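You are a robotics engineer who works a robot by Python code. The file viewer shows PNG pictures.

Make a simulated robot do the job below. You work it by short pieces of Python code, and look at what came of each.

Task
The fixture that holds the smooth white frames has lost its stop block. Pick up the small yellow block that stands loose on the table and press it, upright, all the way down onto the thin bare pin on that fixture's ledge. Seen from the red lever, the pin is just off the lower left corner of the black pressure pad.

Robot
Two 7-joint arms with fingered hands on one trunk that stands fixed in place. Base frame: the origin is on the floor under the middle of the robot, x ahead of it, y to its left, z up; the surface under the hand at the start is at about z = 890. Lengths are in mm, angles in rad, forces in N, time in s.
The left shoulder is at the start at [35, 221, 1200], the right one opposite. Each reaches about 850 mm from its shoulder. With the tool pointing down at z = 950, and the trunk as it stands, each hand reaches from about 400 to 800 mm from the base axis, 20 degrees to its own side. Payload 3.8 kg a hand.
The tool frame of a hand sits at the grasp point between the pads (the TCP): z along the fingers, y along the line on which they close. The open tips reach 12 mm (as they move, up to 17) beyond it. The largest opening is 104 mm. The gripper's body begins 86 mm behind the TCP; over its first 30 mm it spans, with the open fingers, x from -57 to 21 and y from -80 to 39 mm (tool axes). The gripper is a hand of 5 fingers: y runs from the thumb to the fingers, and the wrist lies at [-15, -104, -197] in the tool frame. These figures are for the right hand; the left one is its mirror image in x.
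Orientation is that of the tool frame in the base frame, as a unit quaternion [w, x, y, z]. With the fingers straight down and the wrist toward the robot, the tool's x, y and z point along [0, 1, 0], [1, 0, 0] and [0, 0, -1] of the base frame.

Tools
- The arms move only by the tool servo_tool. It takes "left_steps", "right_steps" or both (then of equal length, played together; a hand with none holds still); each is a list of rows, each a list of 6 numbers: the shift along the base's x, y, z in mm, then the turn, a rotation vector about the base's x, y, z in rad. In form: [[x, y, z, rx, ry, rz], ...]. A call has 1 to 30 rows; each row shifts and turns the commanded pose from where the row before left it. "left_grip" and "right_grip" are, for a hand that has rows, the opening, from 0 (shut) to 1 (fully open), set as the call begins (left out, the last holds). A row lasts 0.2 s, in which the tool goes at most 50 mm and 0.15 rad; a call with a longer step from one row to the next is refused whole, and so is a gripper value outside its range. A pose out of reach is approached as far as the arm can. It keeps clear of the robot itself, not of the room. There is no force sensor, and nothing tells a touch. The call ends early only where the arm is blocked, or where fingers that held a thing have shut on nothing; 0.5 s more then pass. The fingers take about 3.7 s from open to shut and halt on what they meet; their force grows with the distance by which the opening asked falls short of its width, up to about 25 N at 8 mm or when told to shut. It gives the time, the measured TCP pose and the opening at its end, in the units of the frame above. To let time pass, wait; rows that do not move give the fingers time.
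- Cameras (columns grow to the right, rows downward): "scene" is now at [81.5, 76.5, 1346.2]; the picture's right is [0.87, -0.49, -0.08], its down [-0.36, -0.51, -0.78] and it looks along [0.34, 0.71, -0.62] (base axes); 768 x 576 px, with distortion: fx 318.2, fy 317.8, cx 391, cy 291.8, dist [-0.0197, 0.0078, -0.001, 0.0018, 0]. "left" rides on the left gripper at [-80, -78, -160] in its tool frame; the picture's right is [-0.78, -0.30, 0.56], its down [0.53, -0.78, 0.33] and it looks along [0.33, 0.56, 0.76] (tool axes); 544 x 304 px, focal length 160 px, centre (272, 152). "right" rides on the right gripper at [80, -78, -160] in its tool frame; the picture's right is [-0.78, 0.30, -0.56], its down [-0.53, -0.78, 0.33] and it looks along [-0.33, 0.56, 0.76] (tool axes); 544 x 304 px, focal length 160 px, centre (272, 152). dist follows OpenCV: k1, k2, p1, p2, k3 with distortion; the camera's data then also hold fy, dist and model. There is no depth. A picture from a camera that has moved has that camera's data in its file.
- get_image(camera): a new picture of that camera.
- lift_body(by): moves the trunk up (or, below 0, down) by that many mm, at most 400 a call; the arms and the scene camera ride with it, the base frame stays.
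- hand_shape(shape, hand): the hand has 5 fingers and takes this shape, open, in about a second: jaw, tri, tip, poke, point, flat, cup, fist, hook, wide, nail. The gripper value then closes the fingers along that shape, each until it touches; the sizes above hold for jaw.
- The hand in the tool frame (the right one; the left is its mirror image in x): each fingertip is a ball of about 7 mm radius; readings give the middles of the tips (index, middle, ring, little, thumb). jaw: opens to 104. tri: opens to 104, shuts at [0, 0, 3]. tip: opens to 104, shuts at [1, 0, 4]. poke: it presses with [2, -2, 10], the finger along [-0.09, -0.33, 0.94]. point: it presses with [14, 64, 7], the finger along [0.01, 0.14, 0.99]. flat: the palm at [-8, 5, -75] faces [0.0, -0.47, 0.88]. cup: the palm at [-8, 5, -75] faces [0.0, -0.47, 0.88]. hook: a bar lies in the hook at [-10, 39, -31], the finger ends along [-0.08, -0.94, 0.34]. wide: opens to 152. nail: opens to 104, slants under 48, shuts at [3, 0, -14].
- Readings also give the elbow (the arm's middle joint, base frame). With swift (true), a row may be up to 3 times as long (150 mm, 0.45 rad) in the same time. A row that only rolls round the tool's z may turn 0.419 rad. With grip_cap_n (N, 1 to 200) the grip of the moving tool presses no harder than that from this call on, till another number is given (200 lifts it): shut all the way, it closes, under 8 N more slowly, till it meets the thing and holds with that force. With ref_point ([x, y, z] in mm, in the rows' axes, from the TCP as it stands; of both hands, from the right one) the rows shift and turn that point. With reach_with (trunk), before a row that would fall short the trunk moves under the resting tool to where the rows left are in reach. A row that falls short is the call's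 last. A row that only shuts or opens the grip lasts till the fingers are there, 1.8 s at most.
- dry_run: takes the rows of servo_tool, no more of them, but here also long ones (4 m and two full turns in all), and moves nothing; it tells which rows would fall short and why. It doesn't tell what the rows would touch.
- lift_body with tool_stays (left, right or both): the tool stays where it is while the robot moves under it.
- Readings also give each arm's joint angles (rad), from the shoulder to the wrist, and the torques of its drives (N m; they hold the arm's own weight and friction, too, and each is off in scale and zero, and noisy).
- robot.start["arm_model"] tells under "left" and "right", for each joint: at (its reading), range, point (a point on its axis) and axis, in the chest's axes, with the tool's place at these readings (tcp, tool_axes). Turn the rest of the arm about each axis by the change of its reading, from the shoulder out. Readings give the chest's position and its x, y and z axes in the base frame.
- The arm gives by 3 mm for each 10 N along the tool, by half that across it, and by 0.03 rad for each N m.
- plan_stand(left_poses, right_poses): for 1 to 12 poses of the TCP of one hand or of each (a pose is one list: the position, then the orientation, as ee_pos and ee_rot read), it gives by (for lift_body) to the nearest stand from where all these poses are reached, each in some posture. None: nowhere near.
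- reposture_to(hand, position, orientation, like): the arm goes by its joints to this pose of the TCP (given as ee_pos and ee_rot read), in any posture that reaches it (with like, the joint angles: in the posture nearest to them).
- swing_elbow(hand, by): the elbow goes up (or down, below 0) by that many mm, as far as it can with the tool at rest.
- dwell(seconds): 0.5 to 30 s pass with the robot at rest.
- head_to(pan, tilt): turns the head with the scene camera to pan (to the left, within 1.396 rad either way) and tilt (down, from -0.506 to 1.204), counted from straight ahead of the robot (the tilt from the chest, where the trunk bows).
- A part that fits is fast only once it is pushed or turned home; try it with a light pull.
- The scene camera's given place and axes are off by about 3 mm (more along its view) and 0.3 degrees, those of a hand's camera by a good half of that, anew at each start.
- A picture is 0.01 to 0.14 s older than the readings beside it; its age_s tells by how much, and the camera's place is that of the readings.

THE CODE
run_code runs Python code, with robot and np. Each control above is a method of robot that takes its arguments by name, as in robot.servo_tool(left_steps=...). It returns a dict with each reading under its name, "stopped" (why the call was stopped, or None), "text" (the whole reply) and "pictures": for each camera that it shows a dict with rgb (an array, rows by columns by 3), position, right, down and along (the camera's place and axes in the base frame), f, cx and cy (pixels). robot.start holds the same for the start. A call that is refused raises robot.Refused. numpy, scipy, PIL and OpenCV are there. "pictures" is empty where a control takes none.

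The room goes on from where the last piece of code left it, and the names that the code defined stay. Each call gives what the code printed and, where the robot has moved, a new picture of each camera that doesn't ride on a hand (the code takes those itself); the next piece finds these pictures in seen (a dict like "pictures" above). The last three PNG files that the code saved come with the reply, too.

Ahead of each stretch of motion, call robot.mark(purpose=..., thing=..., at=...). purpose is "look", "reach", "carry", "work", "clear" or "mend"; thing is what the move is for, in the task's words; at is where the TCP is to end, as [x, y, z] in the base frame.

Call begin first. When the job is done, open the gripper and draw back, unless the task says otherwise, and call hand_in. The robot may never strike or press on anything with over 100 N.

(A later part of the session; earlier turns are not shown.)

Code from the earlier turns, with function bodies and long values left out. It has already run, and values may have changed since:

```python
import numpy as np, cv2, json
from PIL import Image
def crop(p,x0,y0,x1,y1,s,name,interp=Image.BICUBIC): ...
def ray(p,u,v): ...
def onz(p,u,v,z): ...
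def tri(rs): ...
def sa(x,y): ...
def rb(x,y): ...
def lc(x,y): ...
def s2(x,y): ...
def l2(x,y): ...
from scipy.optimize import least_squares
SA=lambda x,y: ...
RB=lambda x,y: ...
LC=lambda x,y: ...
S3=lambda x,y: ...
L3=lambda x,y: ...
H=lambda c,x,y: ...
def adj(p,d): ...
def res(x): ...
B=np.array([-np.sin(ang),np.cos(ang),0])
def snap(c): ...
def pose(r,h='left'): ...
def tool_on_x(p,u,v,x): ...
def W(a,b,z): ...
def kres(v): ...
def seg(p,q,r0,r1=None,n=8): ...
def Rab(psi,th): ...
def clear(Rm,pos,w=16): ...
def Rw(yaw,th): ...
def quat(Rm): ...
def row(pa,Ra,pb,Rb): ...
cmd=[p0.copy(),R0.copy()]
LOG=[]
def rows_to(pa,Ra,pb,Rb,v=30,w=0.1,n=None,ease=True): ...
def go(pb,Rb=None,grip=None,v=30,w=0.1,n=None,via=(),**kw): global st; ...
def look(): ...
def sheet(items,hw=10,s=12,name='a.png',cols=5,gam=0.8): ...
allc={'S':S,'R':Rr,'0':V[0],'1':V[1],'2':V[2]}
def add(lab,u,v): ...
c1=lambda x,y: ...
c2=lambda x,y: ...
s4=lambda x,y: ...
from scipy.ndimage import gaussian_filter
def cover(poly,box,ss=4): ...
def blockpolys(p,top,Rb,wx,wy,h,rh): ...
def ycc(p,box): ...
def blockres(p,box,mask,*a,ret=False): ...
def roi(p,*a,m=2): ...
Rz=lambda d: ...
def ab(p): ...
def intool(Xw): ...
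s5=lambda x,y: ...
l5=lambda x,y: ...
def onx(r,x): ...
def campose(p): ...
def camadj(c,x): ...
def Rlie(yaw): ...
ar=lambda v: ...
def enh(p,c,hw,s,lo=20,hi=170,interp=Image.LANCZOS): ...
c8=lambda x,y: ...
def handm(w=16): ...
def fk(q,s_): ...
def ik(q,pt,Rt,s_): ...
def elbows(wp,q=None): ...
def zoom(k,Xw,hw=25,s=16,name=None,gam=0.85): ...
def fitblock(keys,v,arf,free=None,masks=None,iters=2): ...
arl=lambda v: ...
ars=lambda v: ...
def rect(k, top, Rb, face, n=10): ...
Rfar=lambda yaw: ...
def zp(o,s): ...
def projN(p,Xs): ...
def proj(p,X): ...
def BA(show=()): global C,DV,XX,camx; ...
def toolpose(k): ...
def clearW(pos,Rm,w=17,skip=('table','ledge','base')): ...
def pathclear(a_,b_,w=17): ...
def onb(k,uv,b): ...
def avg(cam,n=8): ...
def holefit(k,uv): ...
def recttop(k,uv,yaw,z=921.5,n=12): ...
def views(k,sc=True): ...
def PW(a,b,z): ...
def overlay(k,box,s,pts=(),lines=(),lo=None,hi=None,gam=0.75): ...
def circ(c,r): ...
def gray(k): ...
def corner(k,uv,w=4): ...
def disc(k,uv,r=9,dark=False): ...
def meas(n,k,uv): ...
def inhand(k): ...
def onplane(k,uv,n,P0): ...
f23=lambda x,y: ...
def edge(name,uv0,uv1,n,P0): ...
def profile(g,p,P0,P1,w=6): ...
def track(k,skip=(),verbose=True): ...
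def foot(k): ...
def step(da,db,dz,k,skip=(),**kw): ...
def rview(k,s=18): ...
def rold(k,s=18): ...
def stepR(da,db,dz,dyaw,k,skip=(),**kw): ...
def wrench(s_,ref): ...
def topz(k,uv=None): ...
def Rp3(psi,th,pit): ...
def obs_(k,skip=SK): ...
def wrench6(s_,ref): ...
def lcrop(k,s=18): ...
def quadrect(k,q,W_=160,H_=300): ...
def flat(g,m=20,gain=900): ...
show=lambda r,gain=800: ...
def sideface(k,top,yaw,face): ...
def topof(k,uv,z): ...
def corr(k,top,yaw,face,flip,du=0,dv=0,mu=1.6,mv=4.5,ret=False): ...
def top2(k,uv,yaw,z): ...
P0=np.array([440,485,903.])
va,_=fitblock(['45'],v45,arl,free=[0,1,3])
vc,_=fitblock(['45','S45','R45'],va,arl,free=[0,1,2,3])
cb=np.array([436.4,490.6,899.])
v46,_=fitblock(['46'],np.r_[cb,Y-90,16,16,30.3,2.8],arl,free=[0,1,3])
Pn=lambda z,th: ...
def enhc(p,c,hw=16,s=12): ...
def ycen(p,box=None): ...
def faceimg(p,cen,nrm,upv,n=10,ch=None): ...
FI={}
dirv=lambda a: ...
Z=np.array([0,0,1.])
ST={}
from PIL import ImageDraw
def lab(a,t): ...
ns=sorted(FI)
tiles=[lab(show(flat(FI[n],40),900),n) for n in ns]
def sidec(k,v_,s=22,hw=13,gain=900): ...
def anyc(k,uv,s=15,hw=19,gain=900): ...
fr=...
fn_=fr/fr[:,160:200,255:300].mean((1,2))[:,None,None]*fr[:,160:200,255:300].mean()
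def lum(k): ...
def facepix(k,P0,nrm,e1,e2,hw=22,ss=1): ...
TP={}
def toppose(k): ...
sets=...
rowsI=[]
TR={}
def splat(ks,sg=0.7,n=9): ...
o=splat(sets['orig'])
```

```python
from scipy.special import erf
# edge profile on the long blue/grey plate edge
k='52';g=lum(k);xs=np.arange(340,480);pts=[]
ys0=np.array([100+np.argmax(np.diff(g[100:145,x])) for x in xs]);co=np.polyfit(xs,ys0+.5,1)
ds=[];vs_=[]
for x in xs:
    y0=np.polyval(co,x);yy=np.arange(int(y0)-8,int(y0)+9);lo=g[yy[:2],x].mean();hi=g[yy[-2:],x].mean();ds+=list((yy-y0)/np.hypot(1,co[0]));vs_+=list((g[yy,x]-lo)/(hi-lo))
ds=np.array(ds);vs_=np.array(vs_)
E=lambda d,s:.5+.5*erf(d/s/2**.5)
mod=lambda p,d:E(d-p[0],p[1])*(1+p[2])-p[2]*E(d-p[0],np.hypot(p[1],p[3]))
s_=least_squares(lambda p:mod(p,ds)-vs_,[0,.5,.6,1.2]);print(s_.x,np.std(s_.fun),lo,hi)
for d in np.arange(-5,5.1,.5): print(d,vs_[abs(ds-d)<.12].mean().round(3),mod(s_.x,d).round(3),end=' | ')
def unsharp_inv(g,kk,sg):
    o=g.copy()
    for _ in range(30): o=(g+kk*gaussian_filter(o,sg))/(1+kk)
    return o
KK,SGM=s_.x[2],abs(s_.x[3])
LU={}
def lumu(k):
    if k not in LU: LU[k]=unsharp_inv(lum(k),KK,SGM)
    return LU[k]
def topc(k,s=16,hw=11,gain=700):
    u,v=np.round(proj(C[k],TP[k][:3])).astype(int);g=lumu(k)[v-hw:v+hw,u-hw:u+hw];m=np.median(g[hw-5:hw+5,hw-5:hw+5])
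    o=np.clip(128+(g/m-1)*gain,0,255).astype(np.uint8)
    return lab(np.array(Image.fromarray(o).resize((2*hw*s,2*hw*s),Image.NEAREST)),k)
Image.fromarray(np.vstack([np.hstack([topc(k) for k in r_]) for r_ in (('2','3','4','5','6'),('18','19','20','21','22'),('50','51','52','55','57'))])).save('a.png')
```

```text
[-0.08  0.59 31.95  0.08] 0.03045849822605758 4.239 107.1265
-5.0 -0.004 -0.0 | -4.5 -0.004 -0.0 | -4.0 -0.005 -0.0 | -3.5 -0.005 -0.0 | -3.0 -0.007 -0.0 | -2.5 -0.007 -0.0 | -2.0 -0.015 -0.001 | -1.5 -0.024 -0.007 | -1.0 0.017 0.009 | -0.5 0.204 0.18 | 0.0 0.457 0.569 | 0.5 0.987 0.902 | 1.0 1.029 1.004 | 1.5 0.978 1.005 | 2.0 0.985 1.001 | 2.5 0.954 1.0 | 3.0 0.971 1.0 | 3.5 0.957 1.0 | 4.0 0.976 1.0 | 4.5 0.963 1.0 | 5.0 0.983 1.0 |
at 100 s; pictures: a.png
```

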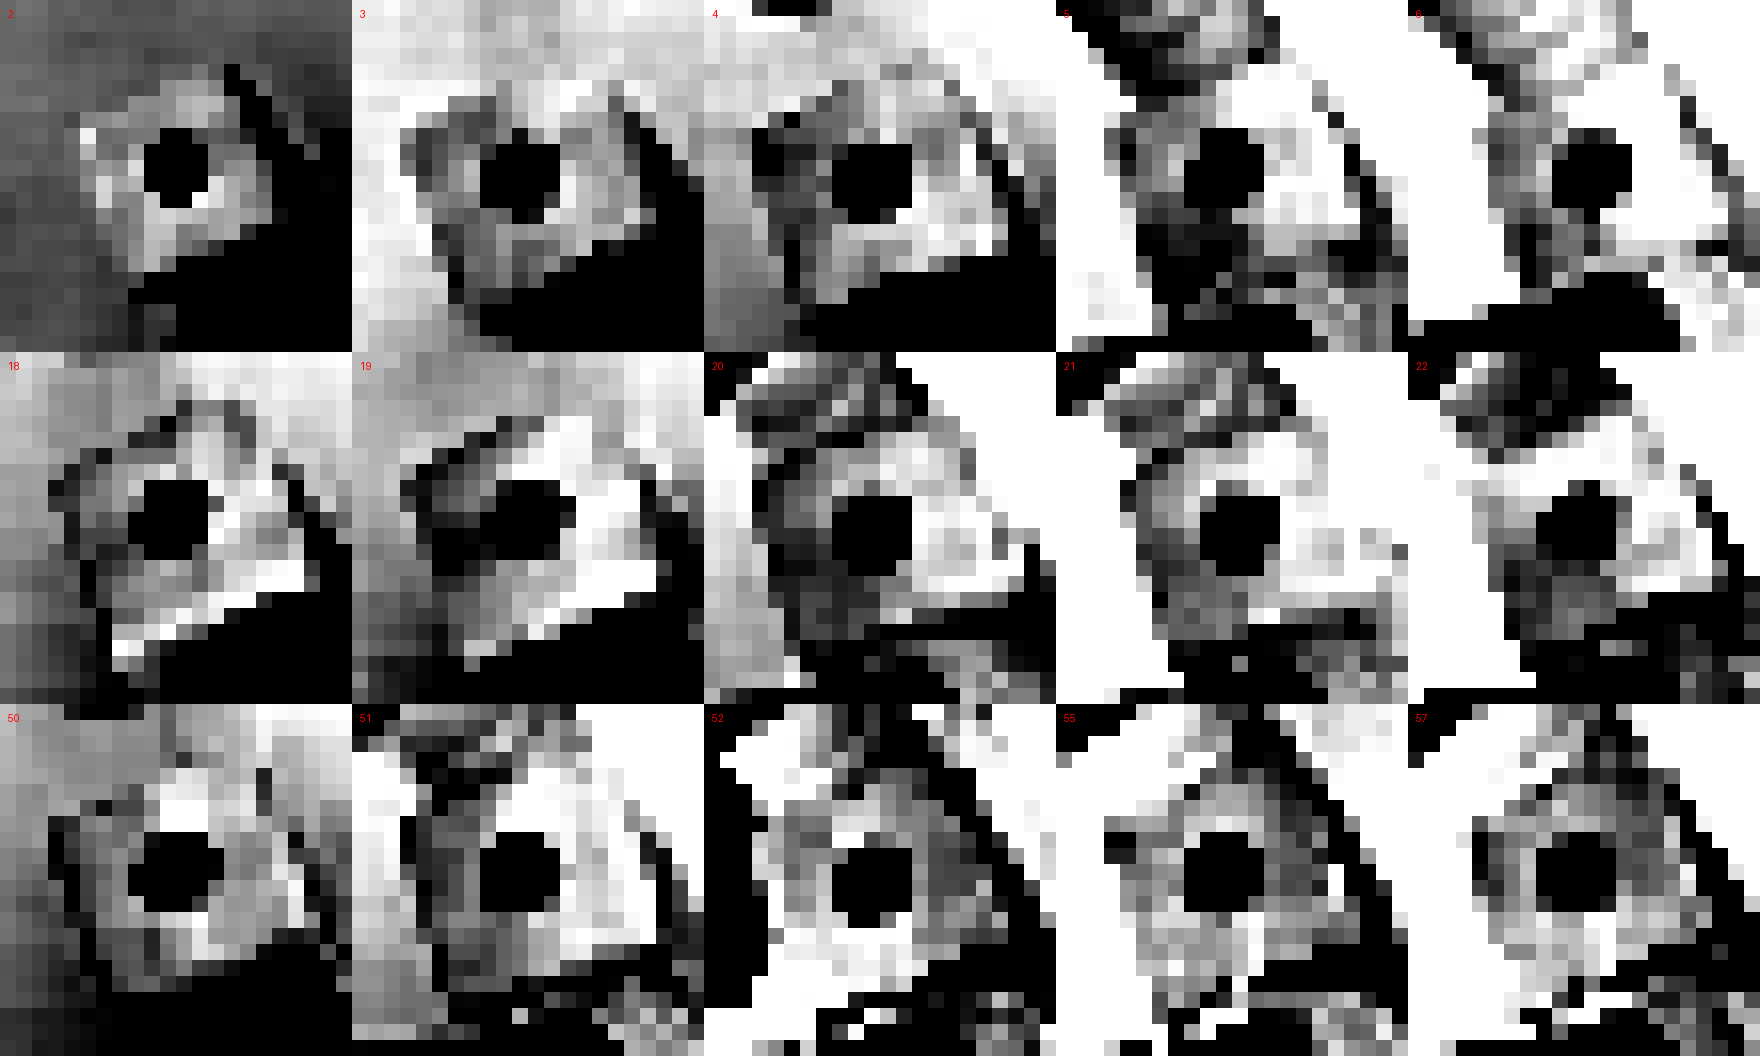

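```python
ds=[];vs_=[]
for k in ('55','56','57','58'):
    g=lum(k);ys=np.arange(182,204);x0=np.array([292+np.argmin(np.diff(g[y,292:320]))+.5 for y in ys]);co=np.polyfit(ys,x0,1)
    for _ in range(2):
        x0=[]
        for y in ys:
            xx=np.arange(int(np.polyval(co,y))-5,int(np.polyval(co,y))+7);r_=g[y,xx];x0.append(xx[0]-.5+np.sum((r_-r_[-2:].mean())/(r_[:2].mean()-r_[-2:].mean())))
        co=np.polyfit(ys,x0,1)
    for y in ys:
        x_=np.polyval(co,y);xx=np.arange(int(x_)-5,int(x_)+7);r_=g[y,xx];ds+=list(-(xx-x_)/np.hypot(1,co[0]));vs_+=list((r_-r_[-2:].mean())/(r_[:2].mean()-r_[-2:].mean()))
ds=np.array(ds);vs_=np.array(vs_)
for sg in (0.8,1.0,1.2,1.5):
    s_=least_squares(lambda p:mod([*p,sg],ds)-vs_,[0,.5,.6]);print(sg,s_.x,np.std(s_.fun))
SGM=1.0;s_=least_squares(lambda p:mod([*p,SGM],ds)-vs_,[0,.5,.6]);KK=s_.x[2];LU={}
for d in np.arange(-4,4.1,.5): print(d,vs_[abs(ds-d)<.15].mean().round(3),mod([*s_.x,SGM],d).round(3),end=' | ')
def topc(k,s=16,hw=11,gain=1100):
    v_=TP[k];u,v,_=facepix(k,v_[:3],Z,dirv(v_[3]-90),dirv(v_[3]+180),hw);c=proj(C[k],v_[:3]).astype(int);g=np.log(lumu(k)[c[1]-hw:c[1]+hw,c[0]-hw:c[0]+hw].clip(1))
    r=np.hypot(u,v);ok=(r>4.2)&(np.maximum(abs(u),abs(v))<6.9);M=np.stack([u*0+1,u,v],-1);y=g-M@np.linalg.lstsq(M[ok],g[ok],rcond=None)[0]
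    TR[k]=(u[ok],v[ok],y[ok])
    o=np.clip(128+y*gain,0,255).astype(np.uint8)
    return lab(np.array(Image.fromarray(o).resize((2*hw*s,2*hw*s),Image.BICUBIC)),k)
Image.fromarray(np.vstack([np.hstack([topc(k) for k in r_]) for r_ in (('2','3','4','5','6'),('18','19','20','21','22'),('50','51','52','55','57'))])).save('a.png')
rowsI=[]
for n,ks in sets.items():
    [topc(k) for k in ks];print(n,[round(float(TR[k][2].std()),3) for k in ks])
    t=[lab(show(splat(ks),2500),n)]+[lab(show(splat([k]),2000),k) for k in ks]
    while len(t)<13:t.append(t[0]*0)
    rowsI.append(np.hstack(t))
Image.fromarray(np.vstack(rowsI)).save('b.png')
for os_ in (['2'],['3'],['4'],['5'],['6'],['2','3','4']):
    o=splat(os_)
    print(os_,[(n,[round(float(np.corrcoef(o.ravel(),np.rot90(splat(ks),r_).ravel())[0,1]),2) for r_ in range(4)]) for n,ks in (('e1',['18','19']),('e1all',sets['e1']),('e2',['50']),('e2all',sets['e2']))])
```

```text
0.8 [0.21 0.51 1.12] 0.04489797387396503
1.0 [0.21 0.46 0.74] 0.04459433465828174
1.2 [0.21 0.43 0.55] 0.044492161881337464
1.5 [0.21 0.4  0.4 ] 0.04473217771374174
-4.0 0.003 -0.0 | -3.5 0.013 -0.0 | -3.0 0.009 -0.001 | -2.5 0.017 -0.005 | -2.0 0.01 -0.016 | -1.5 -0.007 -0.044 | -1.0 -0.048 -0.092 | -0.5 -0.006 -0.083 | 0.0 0.231 0.248 | 0.5 0.824 0.826 | 1.0 1.157 1.097 | 1.5 1.122 1.085 | 2.0 1.08 1.039 | 2.5 1.046 1.014 | 3.0 1.025 1.004 | 3.5 1.029 1.001 | 4.0 1.009 1.0 | orig [0.037, 0.037, 0.042, 0.057, 0.055]
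e1 [0.043, 0.049, 0.043, 0.037, 0.052, 0.063, 0.068, 0.072, 0.066, 0.073, 0.072, 0.069]
e2 [0.04, 0.039, 0.055, 0.041, 0.045, 0.047, 0.047, 0.049, 0.05]
['2'] [('e1', [0.28, -0.42, 0.57, 0.03]), ('e1all', [-0.02, -0.26, 0.49, -0.01]), ('e2', [0.35, -0.24, -0.07, -0.15]), ('e2all', [0.33, -0.34, 0.18, -0.41])]
['3'] [('e1', [-0.0, -0.11, 0.38, 0.31]), ('e1all', [-0.37, 0.19, 0.25, 0.24]), ('e2', [0.32, 0.03, -0.45, -0.08]), ('e2all', [0.05, 0.08, -0.21, -0.33])]
['4'] [('e1', [0.25, -0.35, 0.77, -0.25]), ('e1all', [0.11, -0.09, 0.51, -0.24]), ('e2', [0.4, -0.47, -0.03, -0.09]), ('e2all', [0.56, -0.5, 0.14, -0.47])]
['5'] [('e1', [-0.38, 0.35, -0.05, 0.4]), ('e1all', [-0.16, 0.27, 0.11, -0.01]), ('e2', [-0.01, 0.18, -0.74, 0.52]), ('e2all', [-0.21, 0.52, -0.73, 0.31])]
['6'] [('e1', [0.04, 0.04, 0.03, 0.03]), ('e1all', [0.11, 0.14, -0.15, -0.09]), ('e2', [0.13, -0.29, -0.28, 0.36]), ('e2all', [0.26, 0.05, -0.44, -0.07])]
['2', '3', '4'] [('e1', [0.19, -0.33, 0.67, 0.03]), ('e1all', [-0.1, -0.06, 0.49, -0.01]), ('e2', [0.4, -0.27, -0.22, -0.11]), ('e2all', [0.36, -0.29, 0.02, -0.45])]
at 100 s; pictures: a.png, b.png
```

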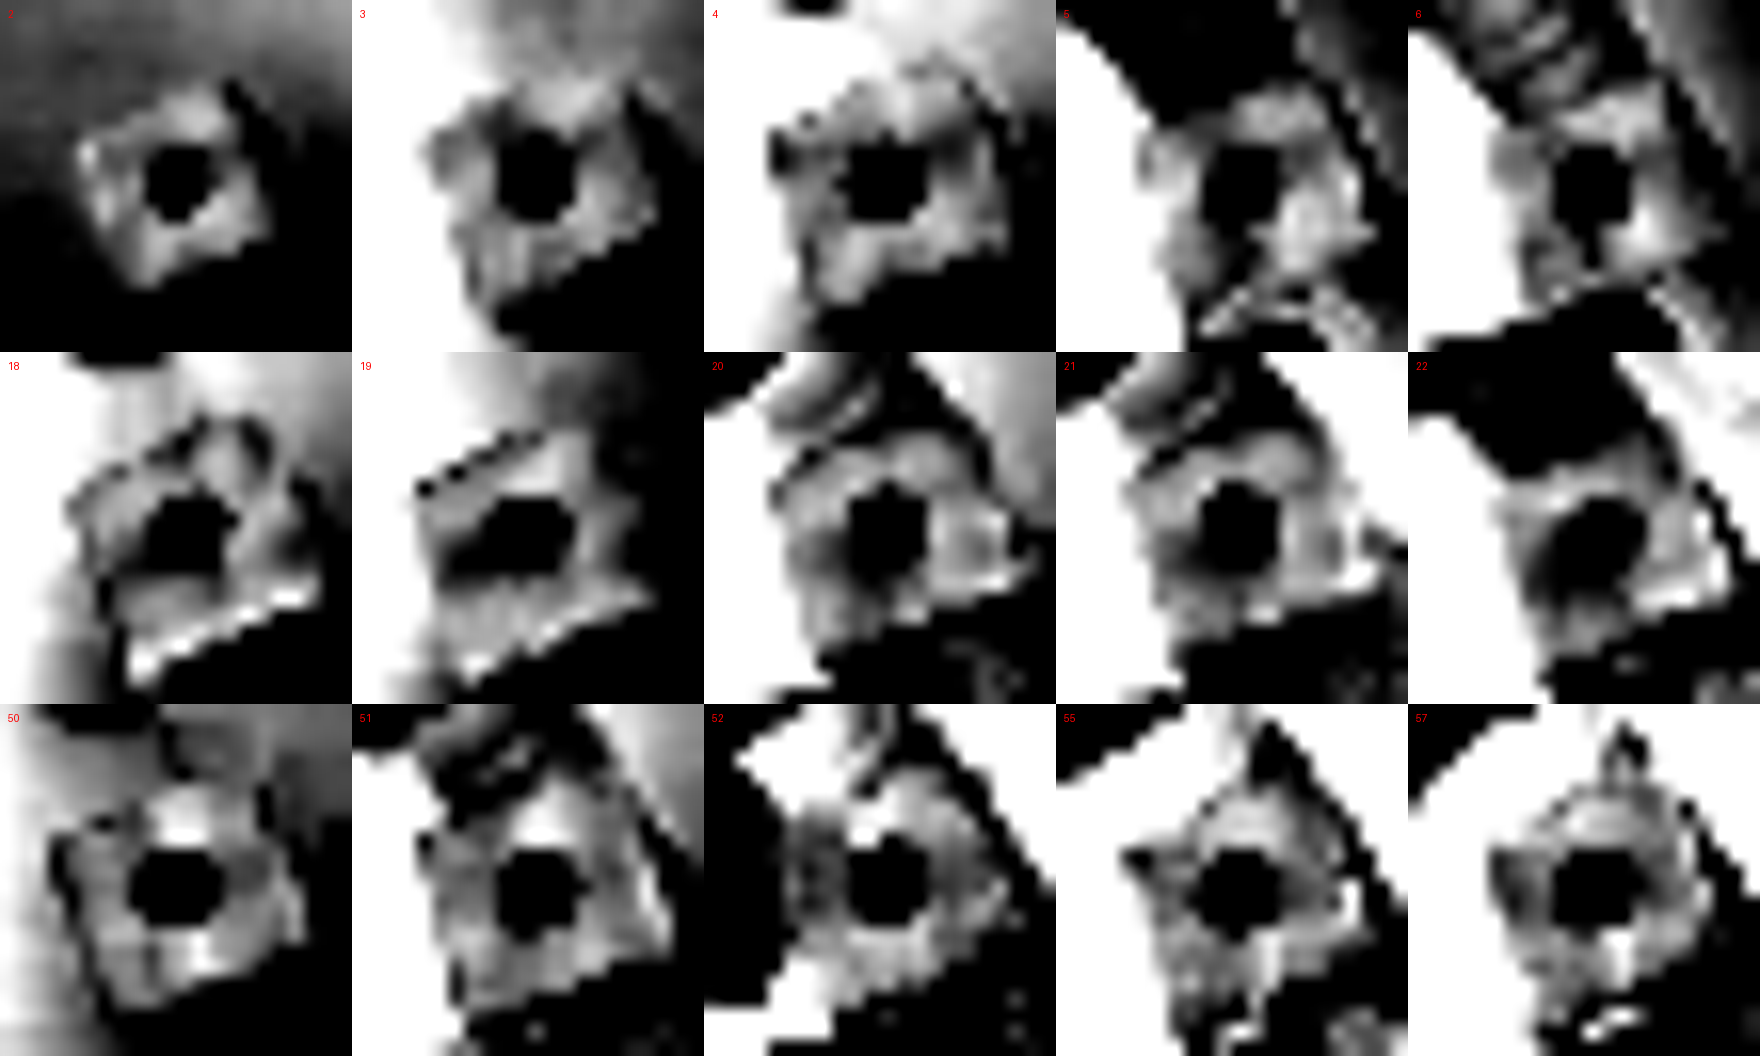

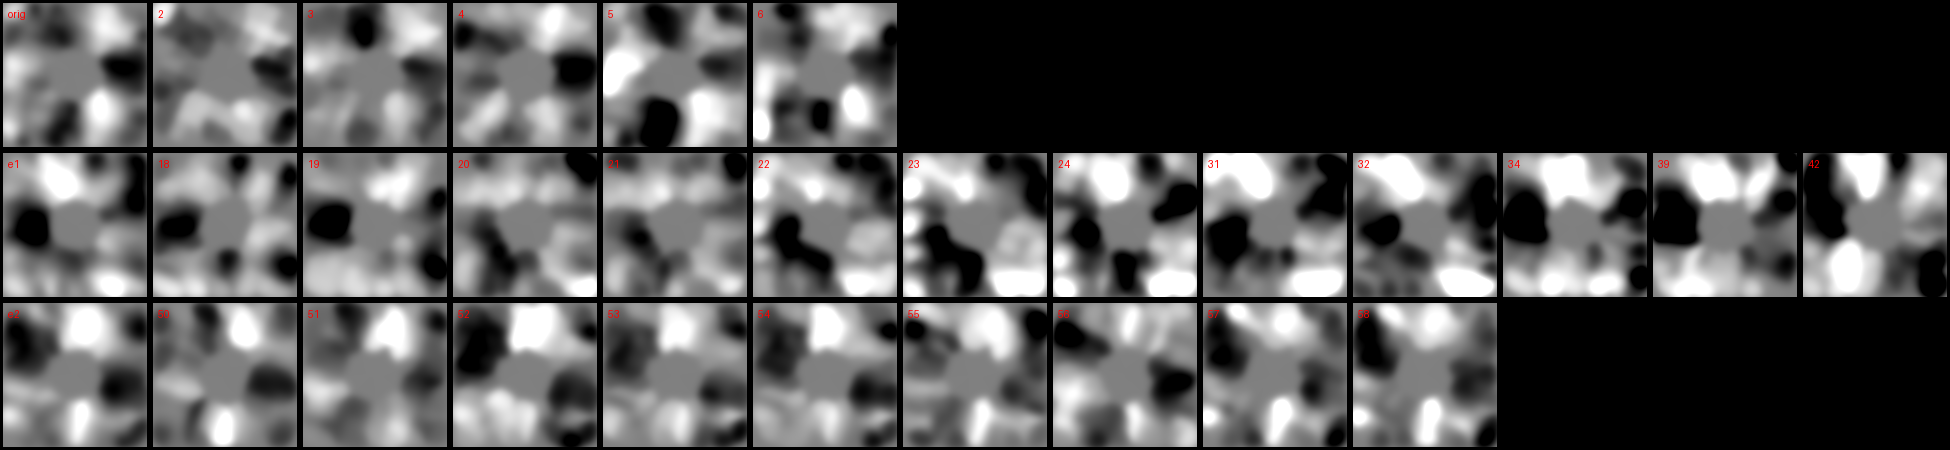

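```python
SR={}
def sidepix(k,cen,nrm,upv,name=None,mu=1.4,mv=3.5):
    rt=np.cross(upv,nrm);u,v,_=facepix(k,cen+8*nrm,nrm,rt,-upv);c=proj(C[k],cen+8*nrm).astype(int);g=np.log(lumu(k)[c[1]-22:c[1]+22,c[0]-22:c[0]+22].clip(1))
    ok=(abs(u)<8-mu)&(abs(v)<15-mv);M=np.stack([u*0+1,u,v,u*u,v*v],-1)[ok];y=g[ok]-M@np.linalg.lstsq(M,g[ok],rcond=None)[0];SR[name or k]=(u[ok],v[ok],y)
for k in('2','3','18','19'): sidepix(k,ST[k][:3]-15.15*Z,dirv(ST[k][3]+180),Z)
sidepix('50',ST['50'][:3]-15.15*Z,dirv(ST['50'][3]+180),-Z)
sidepix('45',va[:3],dirv(221.6),dirv(-48.4))
sidepix('11',np.array([493.89,450.03,899]),Z,-dirv(-5.55),'F+11',1,1);sidepix('12',np.array([494.26,447.8,899]),Z,-dirv(-6.5),'F+12',1,1)
sidepix('46',np.array([436.46,488.34,899]),Z,dirv(-49.85),'F-46',1,1);sidepix('47',np.array([435.68,487.29,899]),Z,dirv(-49.85),'F-47',1,1)
def pred(src,k,flip,su=0.8,sv=1.5):
    u,v,y=[np.concatenate([SR[s][i] for s in src]) for i in range(3)];U,Vv,Y_=SR[k];s=-1 if flip else 1
    w=np.exp(-((s*U[:,None]-u)**2/su**2+(s*Vv[:,None]-v)**2/sv**2)/2);pr=(w@y)/(w.sum(1)+.1);M=np.c_[U*0+1,U,Vv,U*U,Vv*Vv];pr-=M@np.linalg.lstsq(M,pr,rcond=None)[0]
    return round(float(np.corrcoef(pr,Y_)[0,1]),2)
print({k:(len(v[2]),round(float(v[2].std()),3)) for k,v in SR.items()})
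print('controls (same way, flipped)')
for src,k in ((['18'],'19'),(['18','19'],'50'),(['18','19'],'45'),(['45'],'50'),(['2'],'3'),(['F+11'],'F+12'),(['F-46'],'F-47'),(['F+11','F+12'],'F-46')): print(src,k,pred(src,k,0),pred(src,k,1))
print('orig (end 1 up, end 2 up)')
for src in (['50'],['18','19'],['18','19','45','50'],['F+11','F+12'],['F-46','F-47']): print(src,[(k,pred(src,k,0),pred(src,k,1)) for k in('2','3')])
# tops, with quadratic lighting removed
TQ={}
for k,(u,v,y) in TR.items():
    M=np.c_[u*0+1,u,v,u*u,v*v,u*v];TQ[k]=(u,v,y-M@np.linalg.lstsq(M,y,rcond=None)[0])
def predT(src,k,r_,sg=.8):
    u,v,y=[np.concatenate([TQ[s][i] for s in src]) for i in range(3)];U,Vv,Y_=TQ[k];a_=np.radians(r_);U2,V2=U*np.cos(a_)-Vv*np.sin(a_),U*np.sin(a_)+Vv*np.cos(a_)
    w=np.exp(-((U2[:,None]-u)**2+(V2[:,None]-v)**2)/2/sg**2);return np.corrcoef((w@y)/(w.sum(1)+.1),Y_)[0,1]
for nm,src in (('e1',sets['e1']),('e1 lit',['18','19','20','21']),('e2',sets['e2']),('e2 lit',['50','51'])):
    print(nm);print(np.array([[predT(src,k,r_) for k in sets['orig']] for r_ in(0,90,180,270)]))
print('controls',[round(predT([s for s in sets['e1'] if s!=k],k,0),2) for k in('18','19','20')],[round(predT([s for s in sets['e2'] if s!=k],k,0),2) for k in('50','51')],[round(predT([s for s in sets['orig'] if s!=k],k,0),2) for k in sets['orig']])
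print('null',np.array([[predT(sets['e1'],k,r_) for k in ('50','51','52','55')] for r_ in(0,90,180,270)]))
```

```text
{'2': (41, 0.033), '3': (70, 0.029), '18': (71, 0.029), '19': (73, 0.043), '50': (72, 0.03), '45': (70, 0.061), 'F+11': (195, 0.041), 'F+12': (248, 0.054), 'F-46': (238, 0.043), 'F-47': (247, 0.048)}
controls (same way, flipped)
['18'] 19 0.51 -0.39
['18', '19'] 50 0.01 -0.28
['18', '19'] 45 0.47 0.05
['45'] 50 -0.14 -0.21
['2'] 3 0.24 0.26
['F+11'] F+12 0.86 -0.35
['F-46'] F-47 0.85 0.12
['F+11', 'F+12'] F-46 0.22 0.12
orig (end 1 up, end 2 up)
['50'] [('2', -0.21, -0.37), ('3', -0.12, -0.16)]
['18', '19'] [('2', 0.53, 0.08), ('3', 0.08, 0.07)]
['18', '19', '45', '50'] [('2', 0.75, 0.15), ('3', 0.11, 0.18)]
['F+11', 'F+12'] [('2', 0.29, 0.54), ('3', 0.27, 0.22)]
['F-46', 'F-47'] [('2', 0.06, 0.46), ('3', 0.11, 0.06)]
e1
[[-0.16 -0.27 -0.09 -0.07  0.15]
 [-0.17  0.04  0.17  0.29  0.19]
 [ 0.59  0.66  0.61  0.44 -0.12]
 [ 0.14  0.07 -0.15 -0.25 -0.22]]
e1 lit
[[-0.02  0.08 -0.03  0.12  0.2 ]
 [-0.2  -0.01  0.01  0.08 -0.03]
 [ 0.55  0.47  0.58  0.31 -0.09]
 [ 0.42  0.32  0.25  0.1   0.1 ]]
e2
[[-0.01 -0.01  0.29  0.26  0.3 ]
 [-0.07  0.25 -0.09  0.29  0.1 ]
 [-0.23 -0.43 -0.5  -0.67 -0.62]
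 [-0.18 -0.39 -0.06 -0.03  0.  ]]
e2 lit
[[ 0.16  0.37  0.33  0.47  0.36]
 [ 0.02  0.29 -0.16  0.08 -0.26]
 [-0.33 -0.57 -0.5  -0.83 -0.57]
 [ 0.03 -0.16  0.25  0.24  0.42]]
controls [np.float64(0.71), np.float64(0.6), np.float64(0.6)] [np.float64(0.56), np.float64(0.62)] [np.float64(0.59), np.float64(0.72), np.float64(0.71), np.float64(0.87), np.float64(0.51)]
null [[-0.53 -0.1   0.06 -0.04]
 [ 0.2   0.4   0.09  0.02]
 [ 0.24 -0.04 -0.26 -0.01]
 [ 0.04 -0.29 -0.05 -0.08]]
at 100 s; pictures: none, as the robot has not moved
```

```python
Y=42;Ra_=Rw(Y,-47)
up_=cmd[0]+[0,0,17]
wp=[tuple(cmd),(up_,cmd[1]),(up_-45*B+[0,0,3],cmd[1]),(P0+[30,3,45],Rw(Y+10,-8)),(P0+[0,0,13],Ra_),(P0+[0,0,3],Ra_)]
print([pathclear(wp[i],wp[i+1],12) for i in range(len(wp)-1)])
rows=rows_to(*wp[0],*wp[1],n=2,ease=False)+[[0]*6]+rows_to(*wp[1],*wp[2],n=2,ease=False)+rows_to(*wp[2],*wp[3],v=30,w=0.11,ease=False)+rows_to(*wp[3],*wp[4],v=30,w=0.11,ease=False)+rows_to(*wp[4],*wp[5],n=3,ease=False)
robot.mark(purpose="mend",thing="yellow block: lay it down to turn it right side up",at=[float(x) for x in wp[-1][0]])
st=robot.servo_tool(left_steps=rows);LOG.append(st);cmd[0],cmd[1]=wp[-1]
print(st['stopped'],st['time_s'],st['left_ee_pos'],st['left_grip_width'],st['left_elbow'],st['left_joint angles'],st['chest position'])
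assert st['stopped'] is None
st=robot.servo_tool(left_steps=[[0,0,0,0,0,0]],left_grip=0.33);LOG.append(st);print(st['stopped'],st['time_s'],st['left_grip_width'])
views('59');allc['S59']['rgb']=avg('scene',4);allc['R59']['rgb']=avg('right',6)
v59,_=fitblock(['59'],va,arl,free=[0,1,3]);print(v59,va)
v59c,_=fitblock(['59','S59','R59'],va,arl,free=[0,1,2,3]);print(v59c,vc)
def pair(k0,k1,X_,name,hw=25,s=16):
    im=Image.new('RGB',(4*hw*s,2*hw*s));u,v=np.round(proj(C[k0],X_)).astype(int)
    for i,k in enumerate((k0,k1)): im.paste(crop((255*(allc[k]['rgb']/255.)**.8).astype(np.uint8),u-hw,v-hw,u+hw,v+hw,s,None),(2*hw*s*i,0))
    im.save(name)
pair('45','59',cb,'a.png');pair('S45','S59',cb,'b.png');pair('R45','R59',cb,'c.png')
```

```text
[(np.float64(3.1), 'mid'), (np.float64(3.1), 'mid'), (np.float64(30.4), 'knob'), (np.float64(47.4), 'spring'), (np.float64(61.5), 'spring')]
None 104.3 [441.9, 481.9, 907.0] 11.2 [131.0, 372.4, 1095.1] [0.393, 0.586, -0.454, 1.347, -0.304, -1.676, 0.658] [-26.2, -0.5, 1320.1]
None 106.0 32.9
grain 3.45
cam-derived pos [439.56 484.43 904.86] err [-0.44 -0.57 -1.14] pinch [437.84 486.33 902.47]
grain 0.62
grain 4.3
[434.26 485.91 899.   127.73  16.    16.    30.3    2.8 ] [436.31 490.8  899.   131.66  16.    16.    30.3    2.8 ]
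[433.52 488.2  898.28 128.63  16.    16.    30.3    2.8 ] [436.74 489.16 899.4  131.17  16.    16.    30.3    2.8 ]
at 106 s; pictures: scene, a.png, b.png, c.png
```

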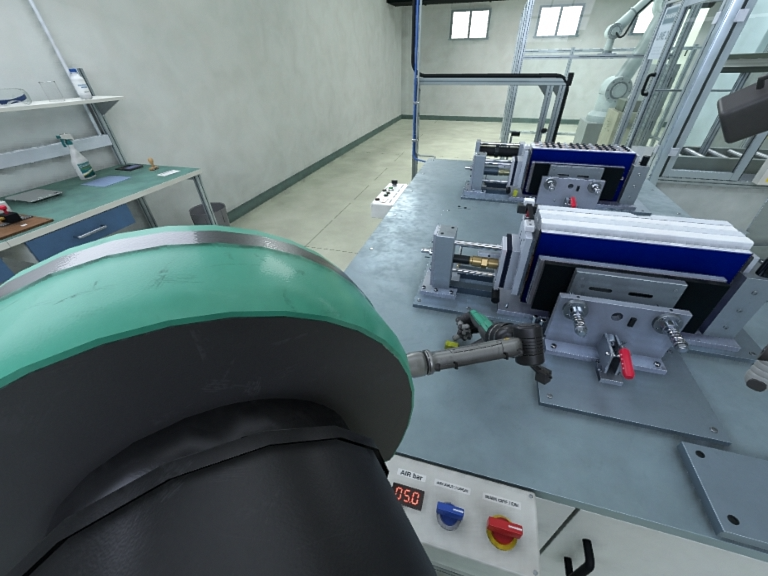

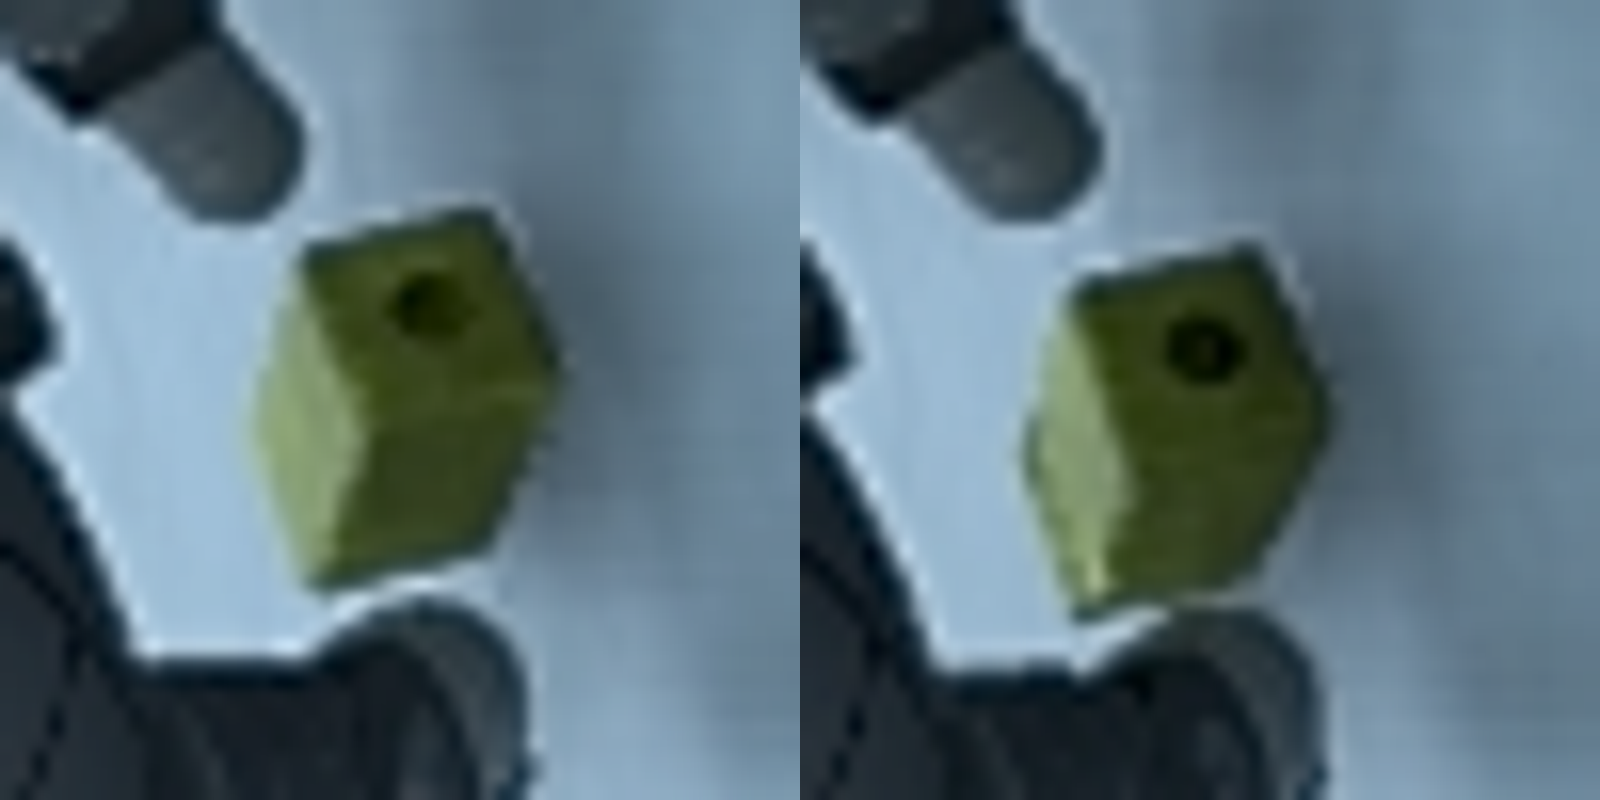

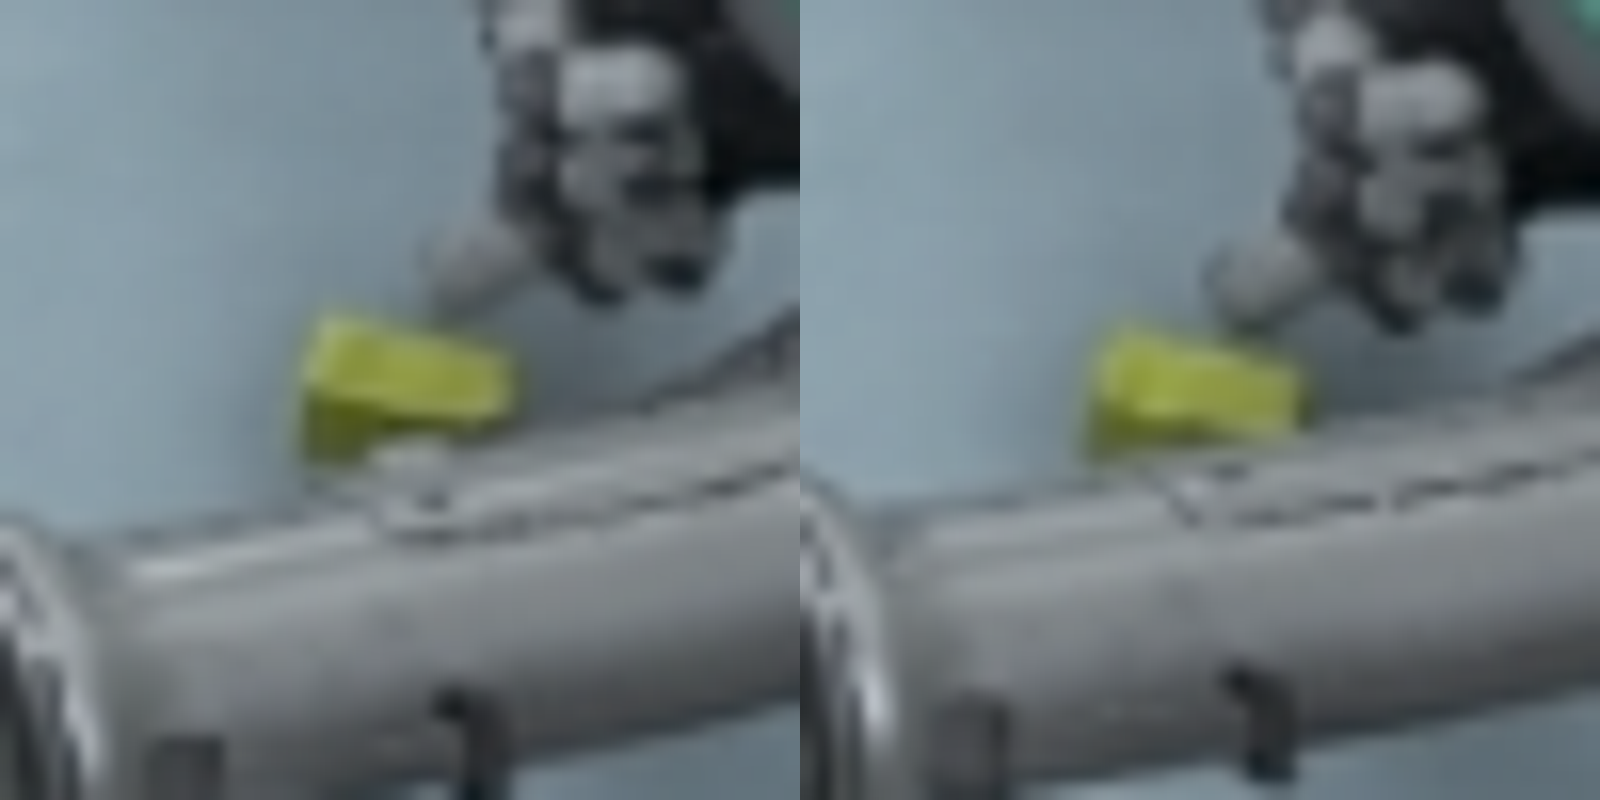

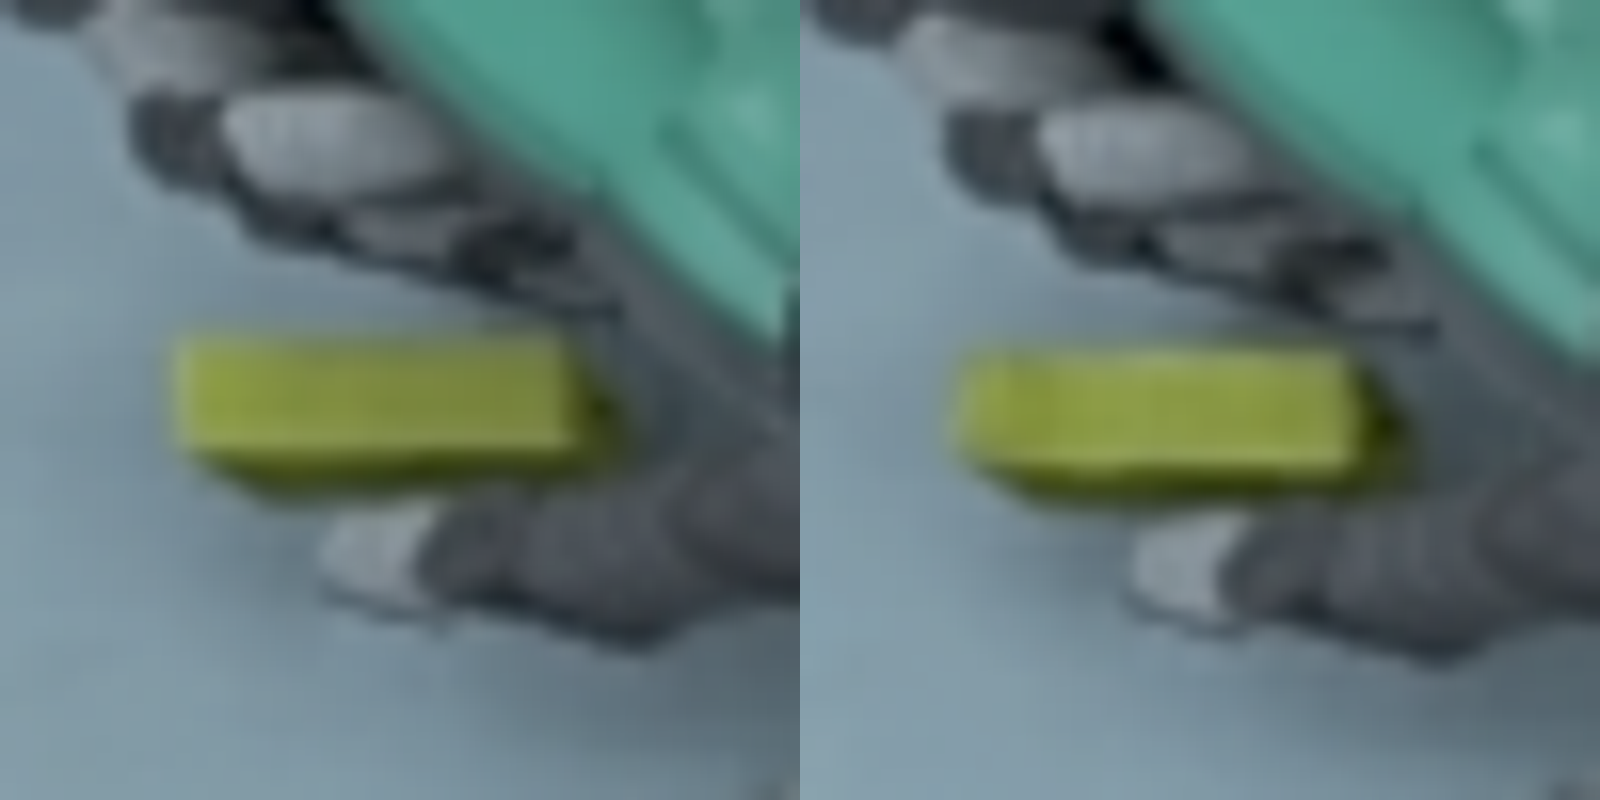

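```python
Y=39;Rb_=Rw(Y,44);tgb=np.array([432.8,489.3,901.3]);pc_=tgb+Rb_@[0,0,3.5]
robot.mark(purpose="mend",thing="yellow block: grip it from its other end",at=[float(x) for x in tgb])
go(tgb,Rb_,via=[Pn(909,0)],w=0.125)
views('60');v60,_=fitblock(['60'],np.r_[433.6,487,899,Y-90,16,16,30.3,2.8],arl,free=[0,1,3]);pp,Rm=toolpose('60');d=pp+Rm@[0,0,3.5]-v60[:3];dd=np.array([d@dirv(Y-90),d@dirv(Y),d[2]]);print(v60,'pinch rel. block',dd)
if st['stopped'] is None and -1<dd[0]<6 and abs(dd[1])<3 and abs(dd[2])<2.5:
    st=robot.servo_tool(left_steps=[[0,0,0,0,0,0]],left_grip=0.0,grip_cap_n=8);LOG.append(st);print(st['stopped'],st['time_s'],st['left_grip_width'],st['left_fingertips'][0],st['left_fingertips'][4],st['left_ee_pos'])
views('61');pair('47','61',cb,'a.png');pair('S47','S61',cb,'b.png');pair('R47','R61',cb,'c.png')
```

```text
stopped None t 109.3 pos [433.6 487.7 901.5] err [ 0.8 -1.6  0.2] roterr deg [-0.03 -0.37  0.08] w 34.2
 tips [-0.4, 24.2, 3.4] [-1.1, -24.7, 2.7] q [-0.307, 0.609, 0.428, 1.515, 1.307, -0.649, 0.223] tau [1.97, 10.9, 5.28, 5.18, 0.13, 0.48, 0.02] elbow [-35.6, 396.3, 1091.6] chest [-25.5, -0.1, 1318.2]
grain 6.0
cam-derived pos [432.44 488.22 900.14] err [-0.36 -1.08 -1.16] pinch [433.98 486.34 897.62]
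[431.72 487.68 899.   -50.37  16.    16.    30.3    2.8 ] pinch rel. block [ 2.46  0.9  -1.38]
None 111.2 14.3 [-0.4, 13.7, 3.9] [-0.8, -14.2, 2.7] [433.5, 486.8, 902.3]
grain 2.62
cam-derived pos [432.63 487.61 901.28] err [-0.17 -1.69 -0.02] pinch [434.15 485.72 898.76]
at 111 s; pictures: scene, a.png, b.png, c.png
```

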